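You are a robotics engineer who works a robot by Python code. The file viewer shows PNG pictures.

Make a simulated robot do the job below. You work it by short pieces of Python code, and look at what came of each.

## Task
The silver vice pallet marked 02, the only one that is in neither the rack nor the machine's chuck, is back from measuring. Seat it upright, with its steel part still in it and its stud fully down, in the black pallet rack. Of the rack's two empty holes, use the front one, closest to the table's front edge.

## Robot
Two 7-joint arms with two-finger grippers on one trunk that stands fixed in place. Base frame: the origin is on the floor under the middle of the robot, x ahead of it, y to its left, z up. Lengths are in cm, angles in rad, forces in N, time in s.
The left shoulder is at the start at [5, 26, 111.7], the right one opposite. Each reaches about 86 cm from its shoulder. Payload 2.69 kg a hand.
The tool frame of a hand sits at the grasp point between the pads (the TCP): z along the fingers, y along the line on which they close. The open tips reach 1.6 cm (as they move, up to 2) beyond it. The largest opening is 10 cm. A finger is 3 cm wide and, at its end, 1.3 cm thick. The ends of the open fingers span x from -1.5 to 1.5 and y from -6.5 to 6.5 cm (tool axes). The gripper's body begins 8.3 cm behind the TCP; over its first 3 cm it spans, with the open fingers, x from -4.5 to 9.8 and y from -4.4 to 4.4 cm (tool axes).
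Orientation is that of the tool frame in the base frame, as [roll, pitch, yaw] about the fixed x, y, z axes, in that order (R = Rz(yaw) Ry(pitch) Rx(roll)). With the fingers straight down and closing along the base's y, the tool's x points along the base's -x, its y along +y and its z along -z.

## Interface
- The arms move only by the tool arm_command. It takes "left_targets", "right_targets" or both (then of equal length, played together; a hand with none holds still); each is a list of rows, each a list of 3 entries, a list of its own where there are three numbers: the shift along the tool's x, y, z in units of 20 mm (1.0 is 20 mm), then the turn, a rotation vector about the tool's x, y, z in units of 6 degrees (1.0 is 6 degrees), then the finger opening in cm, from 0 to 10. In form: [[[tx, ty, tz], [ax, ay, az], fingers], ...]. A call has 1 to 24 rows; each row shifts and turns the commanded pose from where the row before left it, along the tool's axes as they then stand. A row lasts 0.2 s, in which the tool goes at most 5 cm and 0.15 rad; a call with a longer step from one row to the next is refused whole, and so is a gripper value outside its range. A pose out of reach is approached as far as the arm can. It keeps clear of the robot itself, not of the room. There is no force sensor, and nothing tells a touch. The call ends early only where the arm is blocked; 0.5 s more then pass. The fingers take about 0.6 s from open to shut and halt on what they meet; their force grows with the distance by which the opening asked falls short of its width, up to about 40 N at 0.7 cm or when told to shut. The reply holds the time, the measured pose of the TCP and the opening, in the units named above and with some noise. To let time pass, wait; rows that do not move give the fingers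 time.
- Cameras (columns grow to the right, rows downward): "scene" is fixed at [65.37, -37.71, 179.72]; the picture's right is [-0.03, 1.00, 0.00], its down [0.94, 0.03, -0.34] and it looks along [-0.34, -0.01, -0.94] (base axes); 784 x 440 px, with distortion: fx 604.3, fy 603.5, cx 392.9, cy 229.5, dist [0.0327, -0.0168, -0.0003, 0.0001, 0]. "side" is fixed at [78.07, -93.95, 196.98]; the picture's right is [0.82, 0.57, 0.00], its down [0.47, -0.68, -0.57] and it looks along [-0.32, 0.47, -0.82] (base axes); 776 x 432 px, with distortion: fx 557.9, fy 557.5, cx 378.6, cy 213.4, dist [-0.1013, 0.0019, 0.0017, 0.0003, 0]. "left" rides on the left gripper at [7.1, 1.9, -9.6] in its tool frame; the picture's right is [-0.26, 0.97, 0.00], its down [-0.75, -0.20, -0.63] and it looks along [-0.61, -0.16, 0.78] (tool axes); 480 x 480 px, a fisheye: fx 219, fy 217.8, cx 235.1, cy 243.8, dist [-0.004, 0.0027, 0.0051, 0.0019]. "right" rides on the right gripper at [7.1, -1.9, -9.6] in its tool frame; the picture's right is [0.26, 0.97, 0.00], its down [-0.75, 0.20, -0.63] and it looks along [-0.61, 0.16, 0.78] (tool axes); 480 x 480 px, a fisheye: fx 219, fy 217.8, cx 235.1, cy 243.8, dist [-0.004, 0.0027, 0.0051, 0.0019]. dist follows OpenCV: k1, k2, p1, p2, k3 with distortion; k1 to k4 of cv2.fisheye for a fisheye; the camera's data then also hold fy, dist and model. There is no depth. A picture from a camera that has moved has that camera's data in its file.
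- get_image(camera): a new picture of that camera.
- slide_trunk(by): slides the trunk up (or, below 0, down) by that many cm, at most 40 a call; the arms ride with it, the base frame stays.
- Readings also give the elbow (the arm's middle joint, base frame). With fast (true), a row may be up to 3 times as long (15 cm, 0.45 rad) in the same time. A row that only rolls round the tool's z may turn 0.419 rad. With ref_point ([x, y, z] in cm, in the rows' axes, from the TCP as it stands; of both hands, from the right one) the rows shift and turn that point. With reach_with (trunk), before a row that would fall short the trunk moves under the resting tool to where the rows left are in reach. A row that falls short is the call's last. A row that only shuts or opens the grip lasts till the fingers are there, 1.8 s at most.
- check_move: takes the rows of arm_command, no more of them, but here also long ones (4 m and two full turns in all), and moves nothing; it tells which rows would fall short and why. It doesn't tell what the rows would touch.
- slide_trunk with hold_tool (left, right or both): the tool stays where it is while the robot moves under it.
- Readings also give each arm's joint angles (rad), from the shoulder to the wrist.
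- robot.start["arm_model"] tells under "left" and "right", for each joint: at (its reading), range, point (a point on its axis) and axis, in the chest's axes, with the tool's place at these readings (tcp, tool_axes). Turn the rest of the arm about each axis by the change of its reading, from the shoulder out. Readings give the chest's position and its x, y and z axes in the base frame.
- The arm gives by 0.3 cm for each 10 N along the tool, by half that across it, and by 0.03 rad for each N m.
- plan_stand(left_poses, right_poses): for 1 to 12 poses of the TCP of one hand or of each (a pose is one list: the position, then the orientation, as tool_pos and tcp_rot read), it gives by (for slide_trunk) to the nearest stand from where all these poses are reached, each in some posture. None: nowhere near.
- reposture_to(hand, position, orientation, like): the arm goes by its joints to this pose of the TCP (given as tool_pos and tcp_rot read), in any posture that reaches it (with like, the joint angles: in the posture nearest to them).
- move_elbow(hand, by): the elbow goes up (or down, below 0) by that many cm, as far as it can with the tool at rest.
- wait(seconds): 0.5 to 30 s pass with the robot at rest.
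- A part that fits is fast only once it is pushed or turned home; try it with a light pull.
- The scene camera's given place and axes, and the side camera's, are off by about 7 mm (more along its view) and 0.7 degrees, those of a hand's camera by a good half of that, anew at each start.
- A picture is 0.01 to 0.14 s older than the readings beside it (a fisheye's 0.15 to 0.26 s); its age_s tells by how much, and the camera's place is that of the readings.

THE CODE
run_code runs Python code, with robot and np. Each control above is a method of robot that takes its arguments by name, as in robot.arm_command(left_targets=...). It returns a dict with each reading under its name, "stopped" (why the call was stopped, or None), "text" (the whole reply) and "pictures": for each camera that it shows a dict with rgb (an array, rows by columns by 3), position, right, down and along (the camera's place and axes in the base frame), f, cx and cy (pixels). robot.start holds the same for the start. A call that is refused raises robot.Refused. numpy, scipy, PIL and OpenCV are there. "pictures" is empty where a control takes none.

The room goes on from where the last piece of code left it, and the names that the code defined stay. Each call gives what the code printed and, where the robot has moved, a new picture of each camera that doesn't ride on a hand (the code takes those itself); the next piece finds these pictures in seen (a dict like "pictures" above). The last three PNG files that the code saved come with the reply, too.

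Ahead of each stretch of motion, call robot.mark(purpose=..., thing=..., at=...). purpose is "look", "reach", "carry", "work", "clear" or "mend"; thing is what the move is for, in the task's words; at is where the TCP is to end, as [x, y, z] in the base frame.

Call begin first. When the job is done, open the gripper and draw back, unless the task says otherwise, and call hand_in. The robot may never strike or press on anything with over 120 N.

Request:
begin()

```text
The code runs in /workdir/runs/start0.
t: 0.0
left_tool_pos: [43.79, -8.23, 115.61]
left_tcp_rot: [-3.142, 0.0, -3.141]
left_opening: 10.02
left_joint angles: [2.028, -0.099, -1.408, 1.121, -1.196, 1.857, -1.829]
left_elbow: [34.08, 20.58, 126.38]
right_tool_pos: [29.12, -38.17, 115.2]
right_tcp_rot: [-3.141, 0.001, -3.141]
right_opening: 10.03
right_joint angles: [0.22, 2.019, 0.367, 2.089, -0.873, 1.813, -2.499]
right_elbow: [3.48, -55.2, 126.81]
trunk travel left (down, up): [-17.5, 14.8]
chest position: [0.04, -0.06, 111.64]
chest axes: [[1.0, 0.0, 0.0], [0.0, 1.0, 0.0], [0.0, 0.0, 1.0]]
at 0 s; pictures: scene, side
```

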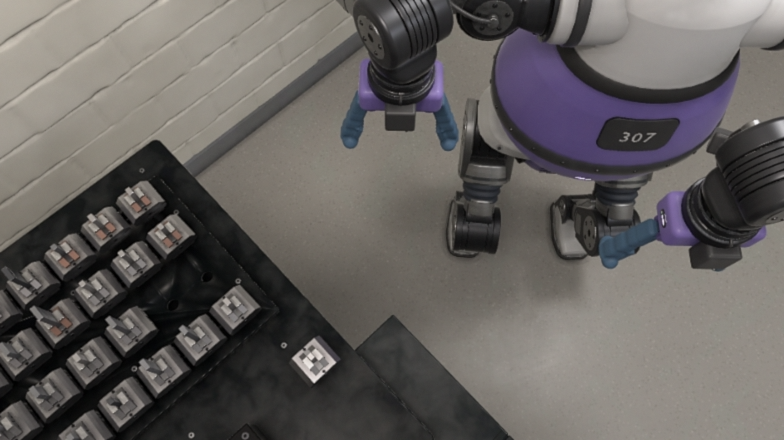

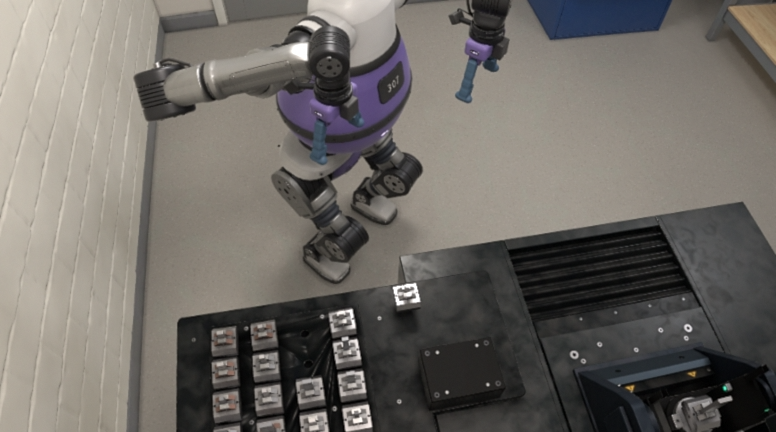

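```python
import numpy as np, cv2
from PIL import Image
s=robot.start
print(s.keys())
for k,v in s.items():
    if k not in('pictures','text'): print(k,v)
for k,p in s['pictures'].items():
    print(k,{a:b for a,b in p.items() if a!='rgb'})
def crop(p,x0,y0,x1,y1,z,name,gam=1.0):
    im=p['rgb'][y0:y1,x0:x1]
    im=(255*(im/255.)**gam).astype(np.uint8)
    im=cv2.resize(im,None,fx=z,fy=z,interpolation=cv2.INTER_CUBIC)
    Image.fromarray(im).save(name)
P=s['pictures']
crop(P['scene'],100,170,400,440,4,'a.png',0.7)
crop(P['side'],190,250,520,432,4,'b.png',0.7)
```

```text
dict_keys(['stopped', 'text', 't', 'left_tool_pos', 'left_tcp_rot', 'left_opening', 'left_joint angles', 'left_elbow', 'right_tool_pos', 'right_tcp_rot', 'right_opening', 'right_joint angles', 'right_elbow', 'trunk travel left (down, up)', 'chest position', 'chest axes', 'pictures', 'arm_model'])
stopped None
t 0.0
left_tool_pos [43.79, -8.23, 115.61]
left_tcp_rot [-3.142, 0.0, -3.141]
left_opening 10.02
left_joint angles [2.028, -0.099, -1.408, 1.121, -1.196, 1.857, -1.829]
left_elbow [34.08, 20.58, 126.38]
right_tool_pos [29.12, -38.17, 115.2]
right_tcp_rot [-3.141, 0.001, -3.141]
right_opening 10.03
right_joint angles [0.22, 2.019, 0.367, 2.089, -0.873, 1.813, -2.499]
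right_elbow [3.48, -55.2, 126.81]
trunk travel left (down, up) [-17.5, 14.8]
chest position [0.04, -0.06, 111.64]
chest axes [[1.0, 0.0, 0.0], [0.0, 1.0, 0.0], [0.0, 0.0, 1.0]]
arm_model {'left': {'at': [2.02737, -0.09948, -1.40935, 1.12137, -1.19607, 1.85633, -1.82893], 'range': [[-1.15192, 2.96706], [-0.40143, 2.56563], [-2.56563, 2.56563], [0.03491, 2.51327], [-2.86234, 2.86234], [-2.00713, 2.00713], [-3.00197, 3.00197]], 'point': [[5.0, 19.14, 0.0], [5.0, 26.0, 0.0], [13.84, 25.02, 4.34], [34.16, 20.76, 14.68], [38.41, 11.93, 18.26], [43.74, -8.26, 24.39], [43.74, -8.26, 18.89]], 'axis': [[0.0, -1.0, 0.0], [-0.4408, 0.0, 0.8976], [-0.8932, 0.0994, -0.4386], [0.4207, -0.16, -0.893], [-0.2449, 0.9278, -0.2816], [0.9669, 0.2552, 0.0], [0.0, 0.0, 1.0]], 'slides': [False, False, False, False, False, False, False], 'tcp': [43.74, -8.26, 3.89], 'tool_axes': [[-1.0, 0.0, 0.0], [0.0, 1.0, 0.0], [0.0, 0.0, -1.0]]}, 'right': {'at': [0.22044, 2.01882, 0.366, 2.08898, -0.87214, 1.8141, -2.49879], 'range': [[-1.15192, 2.96706], [-0.40143, 2.56563], [-2.56563, 2.56563], [0.03491, 2.51327], [-2.86234, 2.86234], [-2.00713, 2.00713], [-3.00197, 3.00197]], 'point': [[5.0, -19.14, 0.0], [5.0, -26.0, 0.0], [4.06, -34.92, 4.18], [3.55, -55.43, 14.99], [12.18, -50.9, 18.71], [29.09, -38.25, 23.96], [29.1, -38.25, 18.46]], 'axis': [[0.0, -1.0, 0.0], [-0.9758, 0.0, -0.2187], [-0.0947, -0.9013, 0.4227], [-0.5333, 0.4045, 0.743], [0.7772, 0.5811, 0.2415], [-0.5988, 0.8009, -0.0001], [0.0005, 0.0002, -1.0]], 'slides': [False, False, False, False, False, False, False], 'tcp': [29.1, -38.25, 3.46], 'tool_axes': [[-1.0, 0.0008, -0.0005], [0.0008, 1.0, 0.0002], [0.0005, 0.0002, -1.0]]}}
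scene {'position': array([ 65.37, -37.71, 179.72]), 'right': array([-0.0343,  0.9994,  0.    ]), 'down': array([ 0.9381,  0.0322, -0.3449]), 'along': array([-0.3447, -0.0118, -0.9386]), 'f': 604.3, 'cx': 392.9, 'cy': 229.5, 'fy': 603.5, 'dist': array([ 0.0327, -0.0168, -0.0003,  0.0001,  0.    ]), 'model': 'radial', 'age_s': 0.05}
right {'position': array([ 21.94, -40.34, 124.66]), 'right': array([-2.562e-01,  9.667e-01, -7.000e-04]), 'down': array([0.7507, 0.1994, 0.6298]), 'along': array([ 0.6089,  0.1608, -0.7767]), 'f': 219.0, 'cx': 235.1, 'cy': 243.8, 'fy': 217.8, 'dist': array([-0.004 ,  0.0027,  0.0051,  0.0019]), 'model': 'fisheye', 'age_s': 0.222}
left {'position': array([ 36.64,  -6.34, 125.19]), 'right': array([0.2578, 0.9662, 0.0013]), 'down': array([ 0.7499, -0.201 ,  0.6303]), 'along': array([ 0.6093, -0.1615, -0.7764]), 'f': 219.0, 'cx': 235.1, 'cy': 243.8, 'fy': 217.8, 'dist': array([-0.004 ,  0.0027,  0.0051,  0.0019]), 'model': 'fisheye', 'age_s': 0.182}
side {'position': array([ 78.07, -93.95, 196.98]), 'right': array([0.8218, 0.5697, 0.    ]), 'down': array([ 0.4696, -0.6774, -0.5662]), 'along': array([-0.3226,  0.4654, -0.8242]), 'f': 557.9, 'cx': 378.6, 'cy': 213.4, 'fy': 557.5, 'dist': array([-0.1013,  0.0019,  0.0017,  0.0003,  0.    ]), 'model': 'radial', 'age_s': 0.033}
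at 0 s; pictures: a.png, b.png
```

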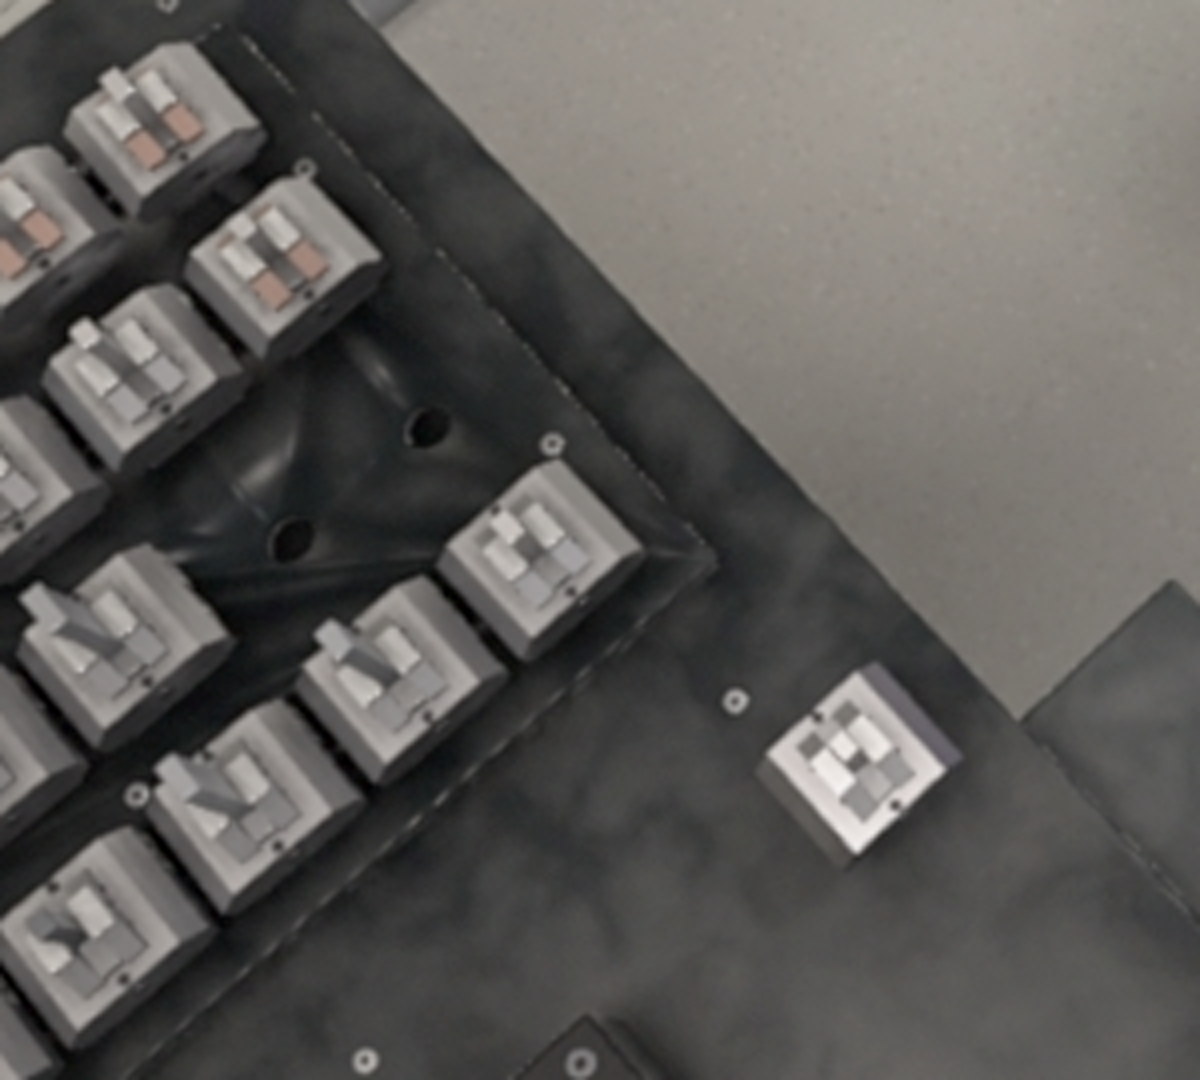

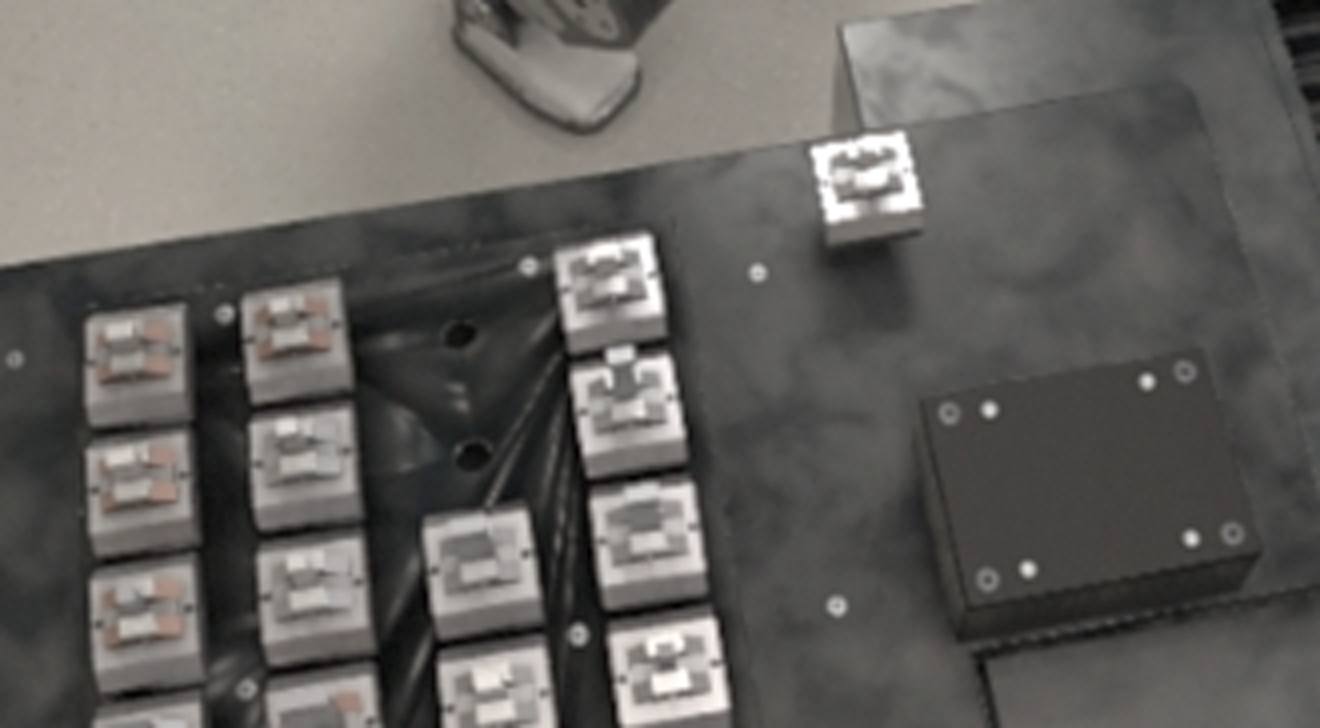

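```python
def ray(p,u,v):
    K=np.array([[p['f'],0,p['cx']],[0,p['fy'],p['cy']],[0,0,1.]])
    pt=np.array([[[u,v]]],float)
    if p['model']=='fisheye':
        # own inversion
        x=(u-p['cx'])/p['f']; y=(v-p['cy'])/p['fy']; rd=np.hypot(x,y); k=p['dist']
        th=rd
        for _ in range(20):
            th=rd/(1+k[0]*th**2+k[1]*th**4+k[2]*th**6+k[3]*th**8)
        d=np.array([np.sin(th)*x/max(rd,1e-9),np.sin(th)*y/max(rd,1e-9),np.cos(th)])
    else:
        x,y=cv2.undistortPoints(pt,K,np.array(p['dist']))[0,0]; d=np.array([x,y,1.])
    d=d[0]*np.array(p['right'])+d[1]*np.array(p['down'])+d[2]*np.array(p['along'])
    return np.array(p['position'],float),d/np.linalg.norm(d)
def proj(p,X):
    X=np.atleast_2d(np.array(X,float))-p['position']
    c=np.stack([X@p['right'],X@p['down'],X@p['along']],1)
    if p['model']=='fisheye':
        r=np.hypot(c[:,0],c[:,1]); th=np.arctan2(r,c[:,2]); k=p['dist']
        rd=th*(1+k[0]*th**2+k[1]*th**4+k[2]*th**6+k[3]*th**8)
        return np.stack([p['cx']+p['f']*rd*c[:,0]/np.maximum(r,1e-9),p['cy']+p['fy']*rd*c[:,1]/np.maximum(r,1e-9)],1)
    K=np.array([[p['f'],0,p['cx']],[0,p['fy'],p['cy']],[0,0,1.]])
    return cv2.projectPoints(c,np.zeros(3),np.zeros(3),K,np.array(p['dist']))[0][:,0]
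def tri(*obs):
    A=np.zeros((3,3));b=np.zeros(3);R=[]
    for p,u,v in obs:
        o,d=ray(p,u,v);M=np.eye(3)-np.outer(d,d);A+=M;b+=M@o;R.append((o,M))
    X=np.linalg.solve(A,b)
    return X,[round(float(np.linalg.norm(M@(X-o))),2) for o,M in R]
def onz(p,u,v,z):
    o,d=ray(p,u,v);return o+d*(z-o[2])/d[2]
np.set_printoptions(precision=2,suppress=True)
sc=lambda x,y:(P['scene'],100+(x+.5)/4-.5,170+(y+.5)/4-.5)
sd=lambda x,y:(P['side'],190+(x+.5)/4-.5,250+(y+.5)/4-.5)
for n,a,b in [('hole1',(427,428),(459,334)),('hole2',(291,540),(472,456)),('screwT',(735,701),(757,272)),('screwR',(552,443),(528,266)),('screwR2',(304,168),(225,314)),('screwT2',(365,1060),(837,606)),('screwR3',(136,795),(578,634)),('box',(581,1063),(950,412)),
  ('pal dot1',(818,717),(819,181)),('pal dot2',(896,805),(915,169)),('rack dot1',(496,510),(560,280)),('rack dot2',(571,592),(656,270))]:
    print(n,*tri(sc(*a),sd(*b)))
crop(P['scene'],280,325,350,395,12,'a.png',0.9)
crop(P['side'],375,270,440,340,12,'b.png',0.9)
Image.fromarray(np.hstack([P['left']['rgb'],P['right']['rgb']])).resize((1920,960),Image.BICUBIC).save('c.png')
```

```text
hole1 [ 41.25 -66.8   91.21] [0.18, 0.18]
hole2 [ 45.65 -71.33  90.89] [0.17, 0.17]
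screwT [ 50.9  -54.58  88.86] [0.04, 0.04]
screwR [ 41.82 -61.94  91.44] [0.1, 0.1]
screwR2 [ 31.01 -72.93  91.63] [0.19, 0.19]
screwT2 [ 63.92 -66.58  88.26] [0.04, 0.04]
screwR3 [ 55.14 -75.29  90.97] [0.15, 0.15]
box [ 63.97 -57.41  94.63] [0.04, 0.04]
pal dot1 [ 52.11 -50.64  94.28] [0.15, 0.15]
pal dot2 [ 55.48 -47.55  94.76] [0.24, 0.24]
rack dot1 [ 45.06 -62.7   95.03] [0.35, 0.35]
rack dot2 [ 48.27 -59.59  95.04] [0.01, 0.01]
at 0 s; pictures: a.png, b.png, c.png
```

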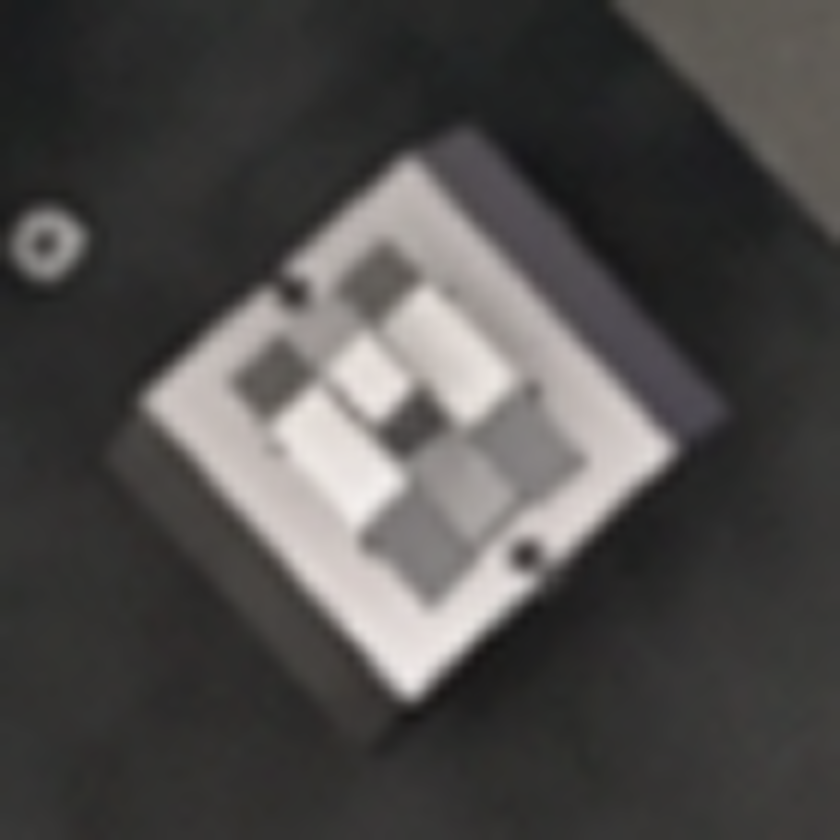

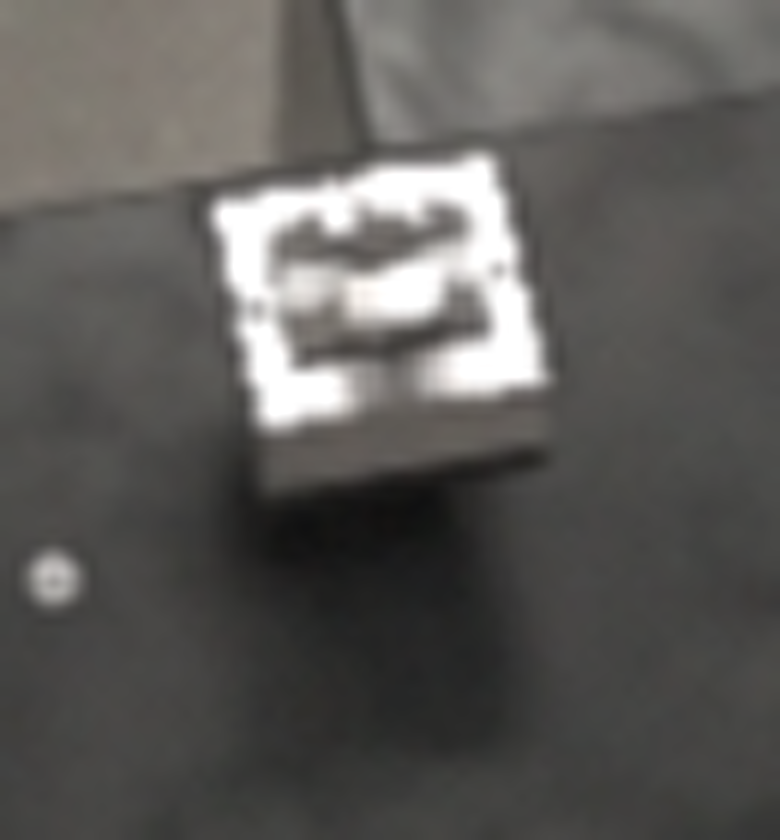

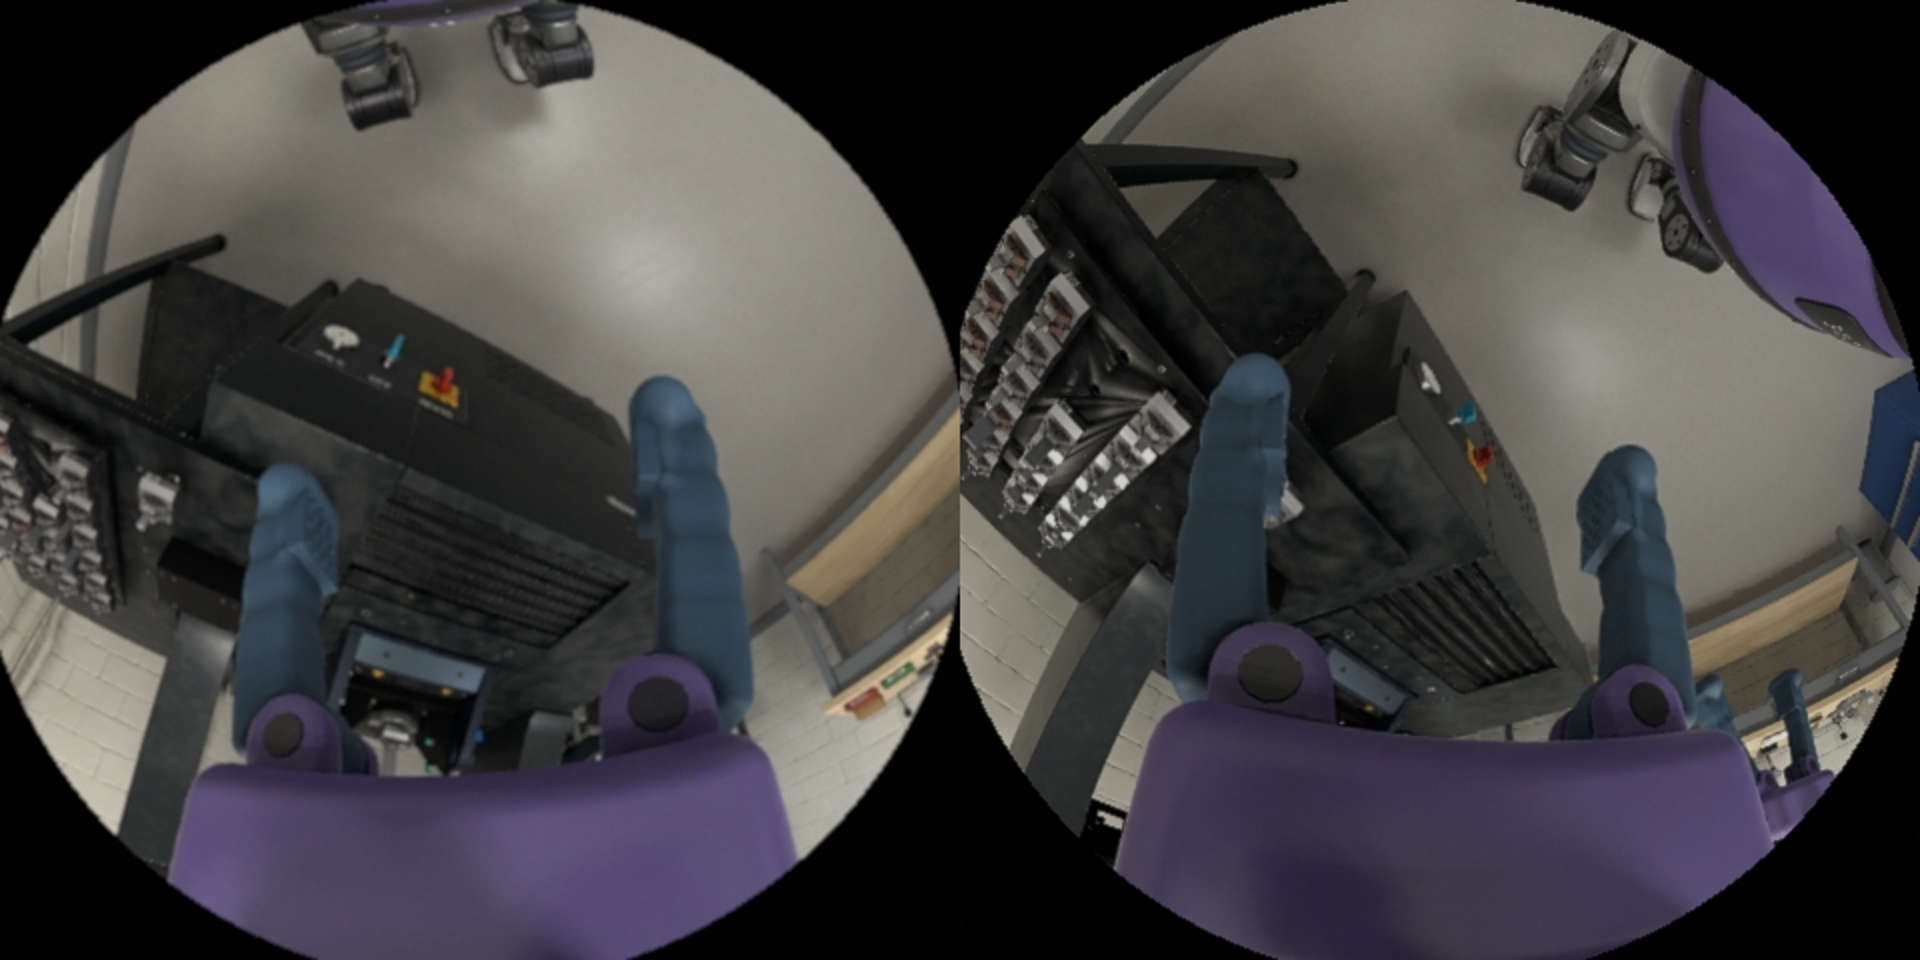

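```python
def grab(cam,n=6):
    ps=[];rs=[]
    for i in range(n):
        r=robot.get_image(camera=cam); ps.append(r['pictures'][cam]); rs.append(r)
    p=dict(ps[-1]); p['rgb']=np.mean([q['rgb'].astype(float) for q in ps],0)
    for k in('position','right','down','along'): p[k]=np.mean([q[k] for q in ps],0)
    p['reads']=rs
    return p
S0=grab('scene',6);D0=grab('side',6);L0=grab('left',4);R0=grab('right',4)
print(S0['reads'][-1]['text']); print(R0['reads'][-1].keys())
for r in R0['reads']: print(r['pictures']['right']['position'],r['pictures']['right']['along'],r.get('right_tool_pos'),r.get('right_tcp_rot'))
def crop(p,x0,y0,x1,y1,z,name=None,gam=1.0,gain=1.0,pts=None):
    im=np.asarray(p['rgb'],np.float32)[y0:y1,x0:x1]
    im=cv2.resize(im,None,fx=z,fy=z,interpolation=cv2.INTER_CUBIC)
    im=(255*np.clip(gain*np.clip(im,0,255)/255.,0,1)**gam).astype(np.uint8).copy()
    if pts is not None:
        for u,v in pts: cv2.circle(im,(int(round((u-x0+.5)*z-.5)),int(round((v-y0+.5)*z-.5))),2,(255,0,0),-1)
    if name: Image.fromarray(im).save(name)
    return im
crop(S0,280,325,350,395,12,'a.png',0.6)
crop(L0,50,215,110,285,12,'b.png',0.6)
crop(S0,90,170,290,400,5,'c.png',0.6);
```

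```text
taken
dict_keys(['stopped', 'text', 'taken', 'pictures'])
[ 21.94 -40.34 124.66] [ 0.61  0.16 -0.78] None None
[ 21.94 -40.34 124.66] [ 0.61  0.16 -0.78] None None
[ 21.94 -40.34 124.66] [ 0.61  0.16 -0.78] None None
[ 21.94 -40.34 124.66] [ 0.61  0.16 -0.78] None None
at 0 s; pictures: a.png, b.png, c.png
```

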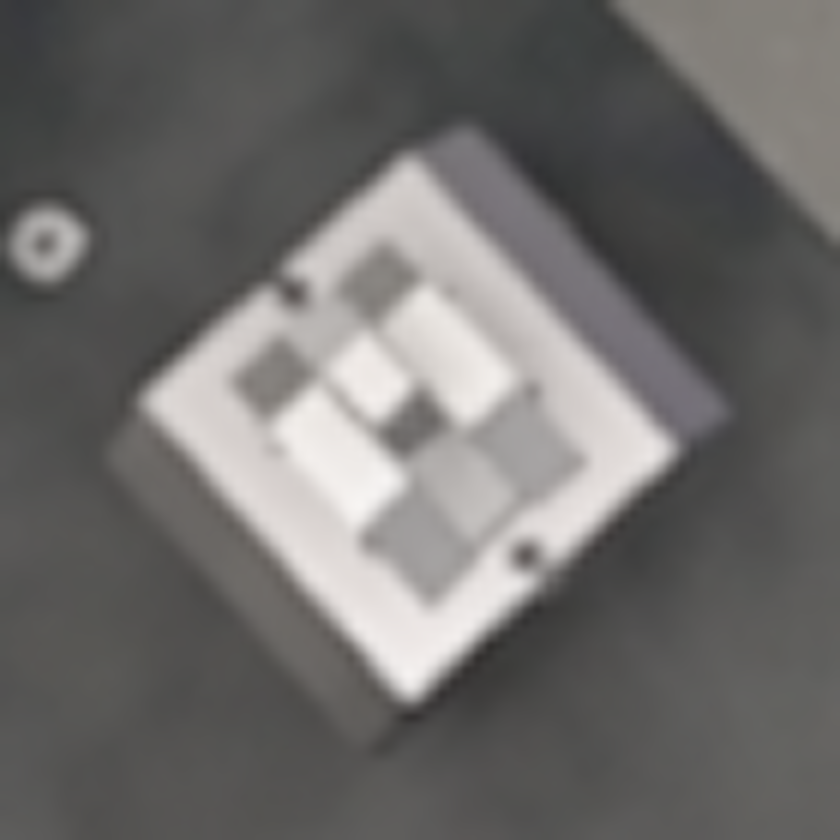

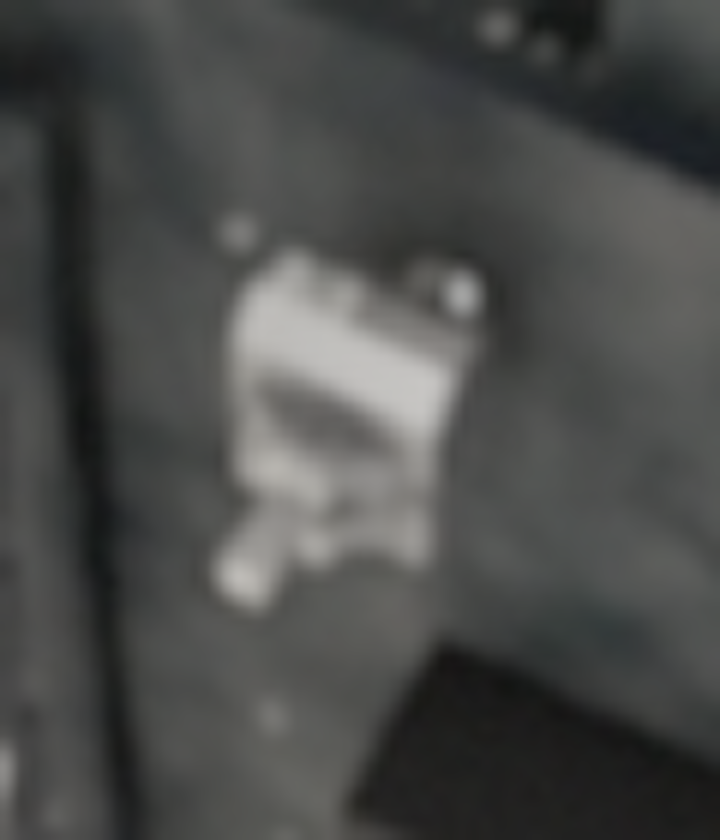

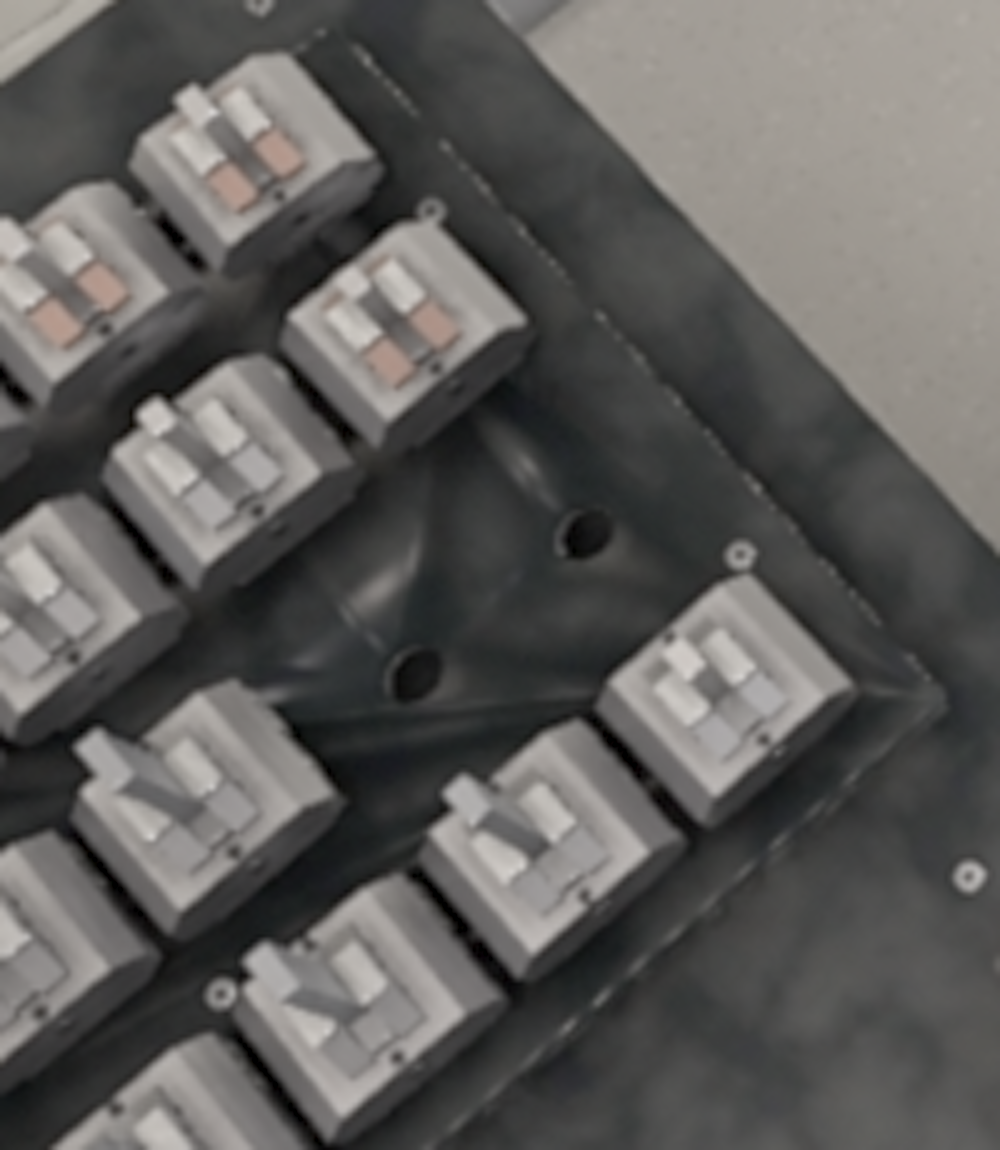

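```python
from scipy.spatial.transform import Rotation as Rot
def cp(p,x0,y0,z): return lambda x,y:(p,x0+(x+.5)/z-.5,y0+(y+.5)/z-.5)
a=cp(S0,280,325,12); b=cp(D0,375,270,12); l=cp(L0,50,215,12)
U=np.array([1,1,0])/2**.5; W=np.array([1,-1,0])/2**.5
top=[onz(*a(*q),94.5) for q in [(412,150),(682,445),(410,707),(138,402)]]
for t in top: print(t,t@U,t@W)
for q in [(468,120),(738,412),(372,755),(102,455)]:
    for z in (93.5,92.5):
        t=onz(*a(*q),z); print(q,t,round(t@U,2),round(t@W,2))
e=(top[1]-top[0])+(top[2]-top[3]); print('ang',np.degrees(np.arctan2(e[1],e[0])))
for n,q,r in [('c1',(412,150),(210,203)),('c2',(682,445),(492,152)),('c3',(410,707),(550,383)),('c4',(138,402),(260,430)),('ch3',(372,755),(547,452)),('ch4',(102,455),(262,497))]:
    print(n,*tri(a(*q),b(*r)))
print('screw',tri(a(46,242),b(53,578),l(238,232)))
print('part top',tri(a(368,377),l(243,578)), tri(a(368,377),b(337,218)))
print('stud',onz(*l(450,285),88.7))
c=cp(S0,90,170,5)
print('tall',tri(c(463,797),sd(621,353)))
# FK
AM=robot.start['arm_model']['right']
def fk(q,chest=np.array([0.04,-0.06,111.64])):
    R=np.eye(3);t=np.zeros(3);pts=[]
    for i in range(7):
        pt=np.array(AM['point'][i]);ax=np.array(AM['axis'][i]);ax=ax/np.linalg.norm(ax)
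        pts.append(R@pt+t+chest)
        Ri=Rot.from_rotvec(ax*(q[i]-AM['at'][i])).as_matrix()
        t=t+R@(pt-Ri@pt);R=R@Ri
    return R@np.array(AM['tcp'])+t+chest,R@np.array(AM['tool_axes']).T,pts
def Rdown(yaw_deg): return Rot.from_euler('xyz',[np.pi,0,np.pi+np.radians(yaw_deg)]).as_matrix()
def rows_to(p0,R0_,wps):
    rows=[];p=np.array(p0,float);R=R0_
    for (pp,RR,g) in wps:
        rows.append([(R.T@(np.array(pp)-p)/2).tolist(),(Rot.from_matrix(R.T@RR).as_rotvec()/np.radians(6)).tolist(),float(g)])
        p=np.array(pp,float);R=RR
    return rows
st=robot.start
p0=np.array(st['right_tool_pos']);Rr=Rot.from_euler('xyz',st['right_tcp_rot']).as_matrix()
for yaw in (45,):
    Rg=Rdown(yaw)
    r=robot.check_move(right_targets=rows_to(p0,Rr,[([53.8,-49,105],Rg,10),([53.8,-49,92.5],Rg,10),([53.8,-49,104],Rg,10),([41.2,-66.8,104],Rg,10),([41.2,-66.8,93],Rg,10)]))
    print(r['text'])
```

```text
[ 50.6  -49.35  94.5 ] 0.8861200328401466 70.67722939927035
[ 53.9  -45.95  94.5 ] 5.620644661842235 70.60990735272111
[ 56.95 -48.86  94.5 ] 5.719728152305613 74.81572003427698
[ 53.62 -52.28  94.5 ] 0.9439972514064365 74.8850908720718
(468, 120) [ 50.05 -48.85  93.5 ] 0.85 69.93
(468, 120) [ 49.87 -48.98  92.5 ] 0.63 69.9
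(738, 412) [ 53.37 -45.42  93.5 ] 5.62 69.85
(738, 412) [ 53.23 -45.51  92.5 ] 5.46 69.82
(372, 755) [ 57.4  -49.38  93.5 ] 5.67 75.51
(372, 755) [ 57.31 -49.52  92.5 ] 5.51 75.54
(102, 455) [ 54.11 -52.82  93.5 ] 0.91 75.61
(102, 455) [ 53.97 -52.99  92.5 ] 0.69 75.64
ang 45.823467474077674
c1 [ 50.55 -49.37  94.36] [0.03, 0.03]
c2 [ 53.97 -45.93  94.61] [0.05, 0.05]
c3 [ 57.   -48.88  94.22] [0.09, 0.09]
c4 [ 53.56 -52.34  94.18] [0.02, 0.02]
ch3 [ 57.42 -49.44  92.97] [0.07, 0.07]
ch4 [ 54.02 -52.9   93.06] [0.03, 0.03]
screw (array([ 50.97, -54.49,  88.54]), [0.17, 0.16, 0.3])
part top (array([ 53.88, -49.11,  97.61]), [0.21, 0.21]) (array([ 53.31, -49.39,  96.7 ]), [0.25, 0.25])
stud [ 54.04 -49.02  88.7 ]
tall (array([ 51.13, -65.75, 100.82]), [0.07, 0.07])
right hand would fall short: row 1, 2, 3, 4, 5 (row 1: joint 1, 6, 7 at its end (1 is at the shoulder); short by 14.0 cm and 0.384 rad; another posture of the arm reaches the last pose; with reach_with the robot looks for a place from which the rows are in reach)
at 0 s; pictures: scene, side
```

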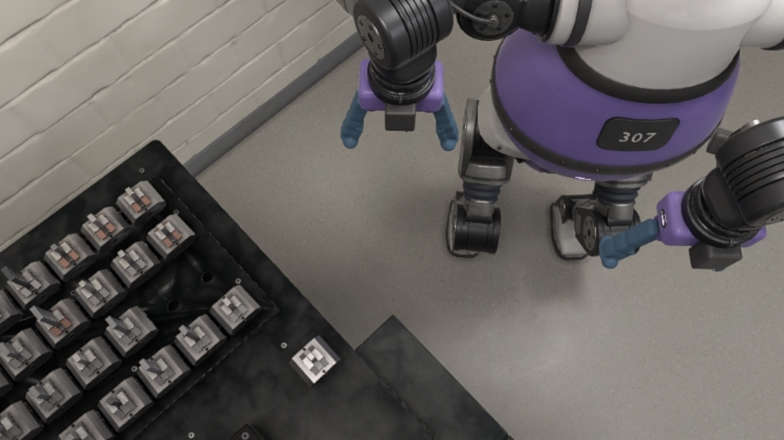

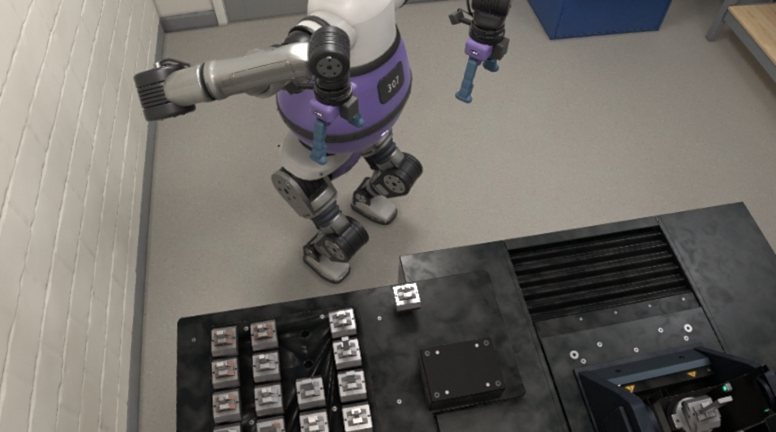

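```python
Rg=Rdown(-44.2)
r=robot.check_move(right_targets=rows_to(p0,Rr,[([49.5,-45,108],Rg,10),([53.8,-49.1,101],Rg,10),([53.8,-49.1,92.5],Rg,10),([53.8,-49.1,104],Rg,10),([41.2,-66.8,104],Rg,10),([41.2,-66.8,93],Rg,10),([41.2,-66.8,108],Rg,10)]))
print(r['text'])
crop(S0,320,40,480,170,7,'a.png',0.7)
crop(D0,430,0,530,120,7,'b.png',0.7)
crop(R0,60,150,420,400,3,'c.png',0.7);
```

```text
every row is in reach
at 0 s; pictures: scene, side, a.png, b.png, c.png
```

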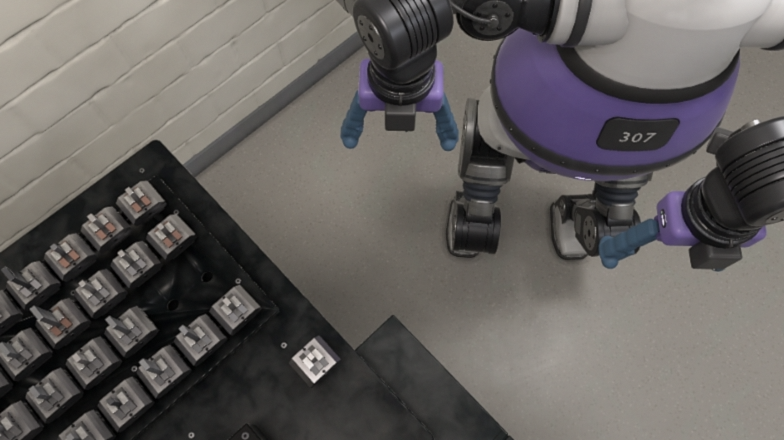

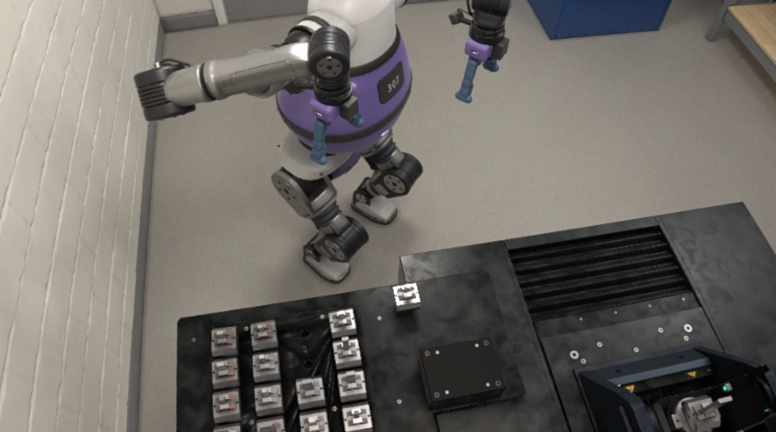

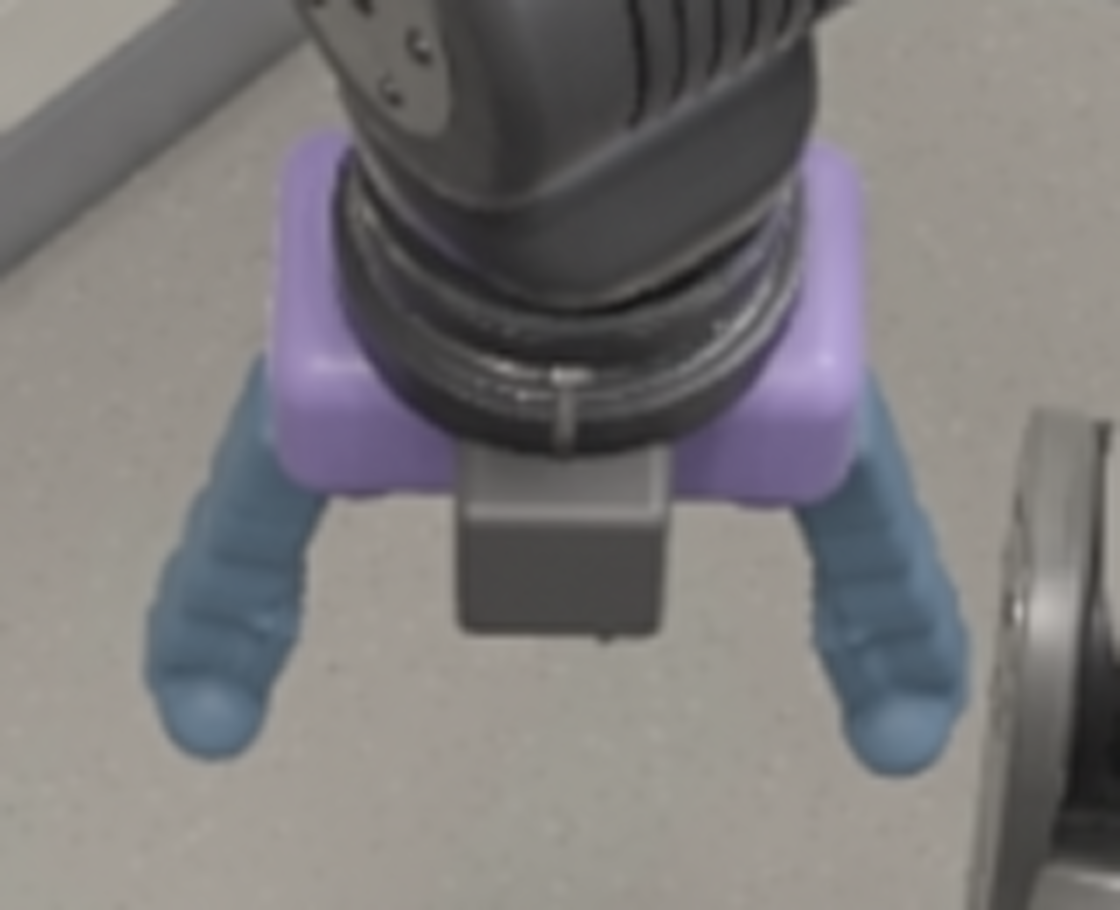

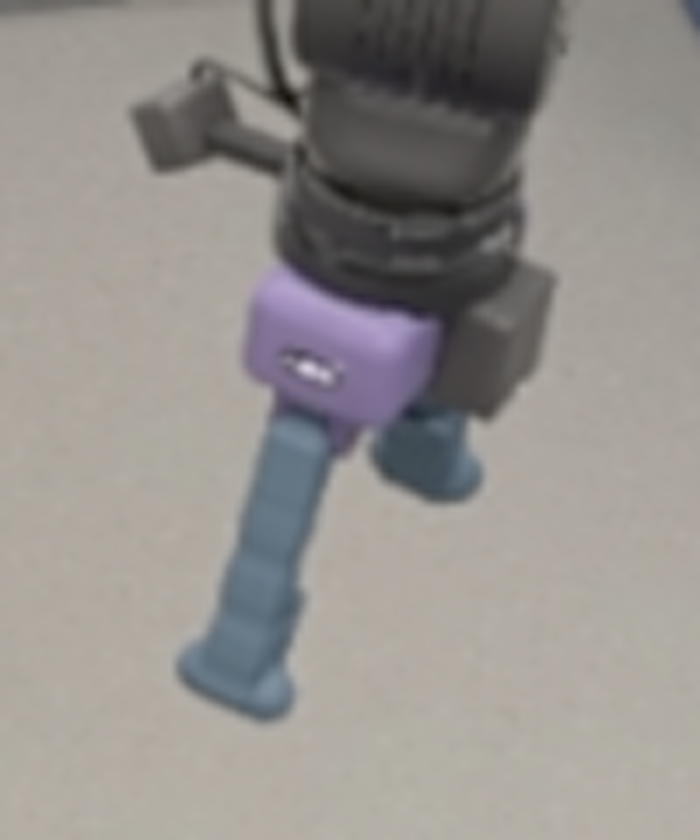

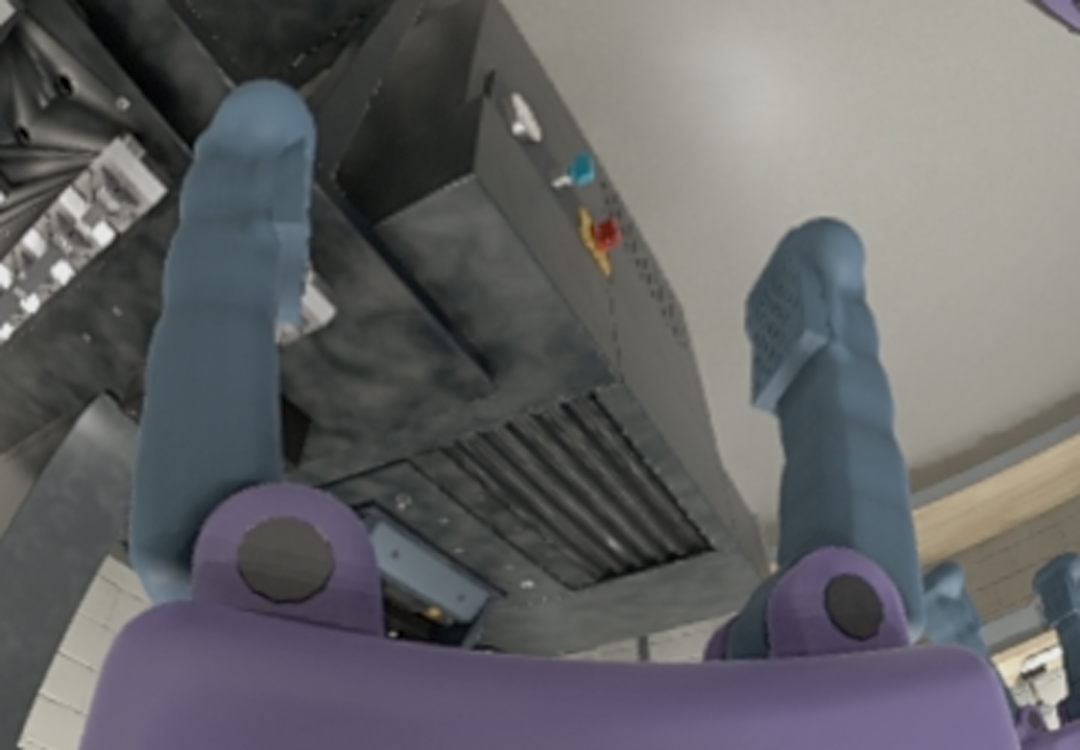

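```python
from scipy.spatial.transform import Slerp
CMD={'p':np.array([29.12,-38.25,115.12]),'R':Rdown(0),'g':10.0}
LOG=[]
def ease(n):
    t=np.arange(1,n+1)/n
    return 0.5-0.5*np.cos(np.pi*t)
def pose(r): return np.array(r['right_tool_pos']),Rot.from_euler('xyz',r['right_tcp_rot']).as_matrix()
def play(wps):
    rows=rows_to(CMD['p'],CMD['R'],wps)
    r=robot.arm_command(right_targets=rows)
    CMD['p']=np.array(wps[-1][0],float);CMD['R']=wps[-1][1];CMD['g']=wps[-1][2]
    p,R=pose(r);LOG.append(r)
    print('stopped',r['stopped'],'t',r['t'],'pos',p,'err',p-CMD['p'],'roterr(deg)',np.degrees(Rot.from_matrix(R@CMD['R'].T).as_rotvec()),'open',r['right_opening'],'q',r['right_joint angles'],'chest',r['chest position'])
    return r
def go(p,R=None,g=None,n=6,ctrl=None):
    R=CMD['R'] if R is None else R; g=CMD['g'] if g is None else g
    sl=Slerp([0,1],Rot.from_matrix([CMD['R'],R]))
    pts=[CMD['p']]+[np.array(c,float) for c in (ctrl or [])]+[np.array(p,float)]
    def bez(t):
        q=list(pts)
        while len(q)>1: q=[(1-t)*q[i]+t*q[i+1] for i in range(len(q)-1)]
        return q[0]
    return play([(bez(t),sl(min(t,1)).as_matrix(),CMD['g']+(g-CMD['g'])*t) for t in ease(n)])
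robot.mark(purpose='reach',thing='silver vice pallet 02',at=[53.8,-49.1,93.2])
r=go([50.5,-46.0,107.5],Rg,8.5,n=11,ctrl=[[42,-42,114]])
RA=grab('right',5);SA=grab('scene',4);DA=grab('side',4)
for q in RA['reads']: print(q['pictures']['right']['position'],q['pictures']['right']['along'],q['pictures']['right']['age_s'],q['taken'])
crop(RA,0,0,480,480,2,'a.png',0.7);
```

```text
stopped None t 2.6 pos [ 50.56 -46.05 107.69] err [ 0.06 -0.05  0.19] roterr(deg) [-0.03  0.19 -0.18] open 8.46 q [-0.539, 2.351, 0.387, 1.393, -0.871, 1.438, -2.231] chest [0.05, -0.07, 111.64]
[ 44.11 -42.63 117.17] [ 0.55 -0.31 -0.78] 0.198 
[ 44.11 -42.63 117.17] [ 0.55 -0.31 -0.78] 0.198 
[ 44.11 -42.63 117.17] [ 0.55 -0.31 -0.78] 0.198 
[ 44.11 -42.63 117.17] [ 0.55 -0.31 -0.78] 0.198 
[ 44.11 -42.63 117.17] [ 0.55 -0.31 -0.78] 0.198
at 3 s; pictures: scene, side, a.png
```

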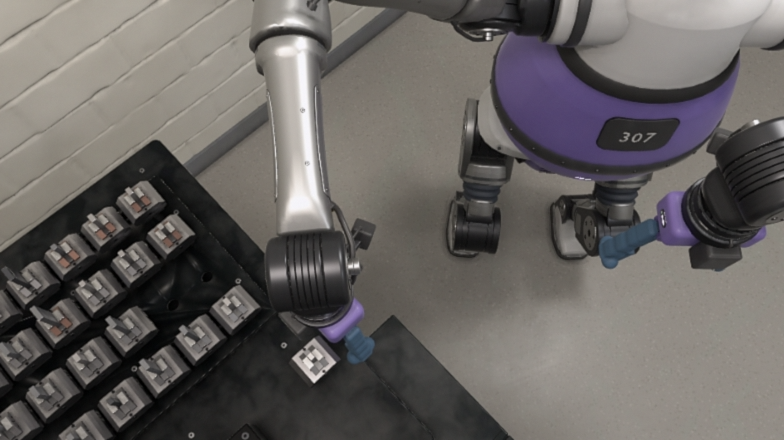

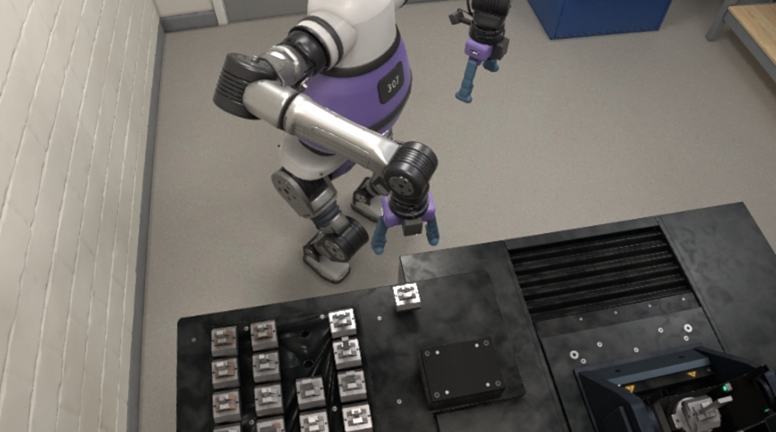

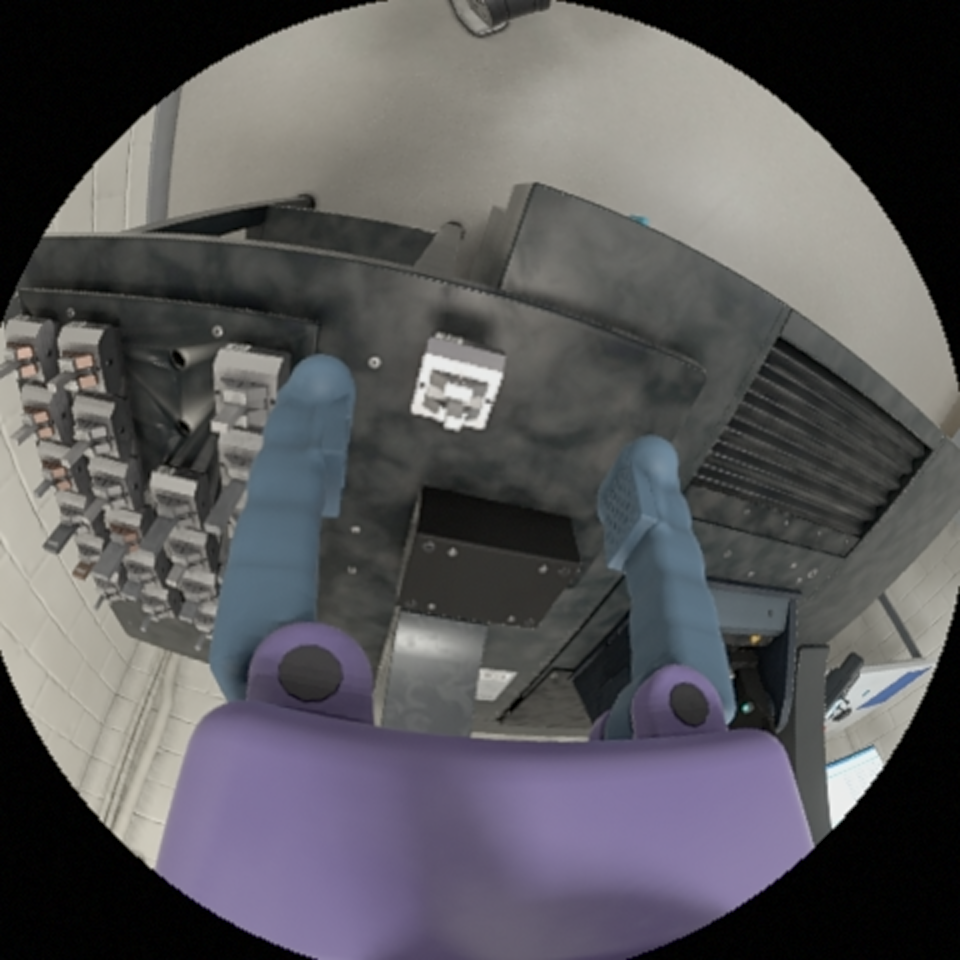

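```python
np.set_printoptions(precision=3,suppress=True)
def camtool(p,r):
    t,R=pose(r);return R.T@(p['position']-t),R.T@np.stack([p['right'],p['down'],p['along']],1)
print(camtool(RA,LOG[-1]));print(camtool(R0,st))
for q in RA['reads']: print(q['pictures']['right']['position'],q['pictures']['right']['along'],q['text'])
crop(RA,175,150,275,230,11,'a.png',0.8,pts=proj(RA,top))
crop(RA,10,130,170,260,7,'b.png',0.6)
crop(RA,160,230,310,330,7,'c.png',0.6);
```

```text
(array([ 7.021, -2.092, -9.461]), array([[ 0.258, -0.751, -0.608],
       [ 0.966,  0.201,  0.163],
       [-0.   , -0.629,  0.777]]))
(array([ 7.172, -2.171, -9.466]), array([[ 0.256, -0.751, -0.608],
       [ 0.967,  0.199,  0.161],
       [-0.   , -0.629,  0.777]]))
[ 44.11 -42.63 117.17] [ 0.546 -0.309 -0.779] taken
[ 44.11 -42.63 117.17] [ 0.546 -0.309 -0.779] taken
[ 44.11 -42.63 117.17] [ 0.546 -0.309 -0.779] taken
[ 44.11 -42.63 117.17] [ 0.546 -0.309 -0.779] taken
[ 44.11 -42.63 117.17] [ 0.546 -0.309 -0.779] taken
at 3 s; pictures: a.png, b.png, c.png
```

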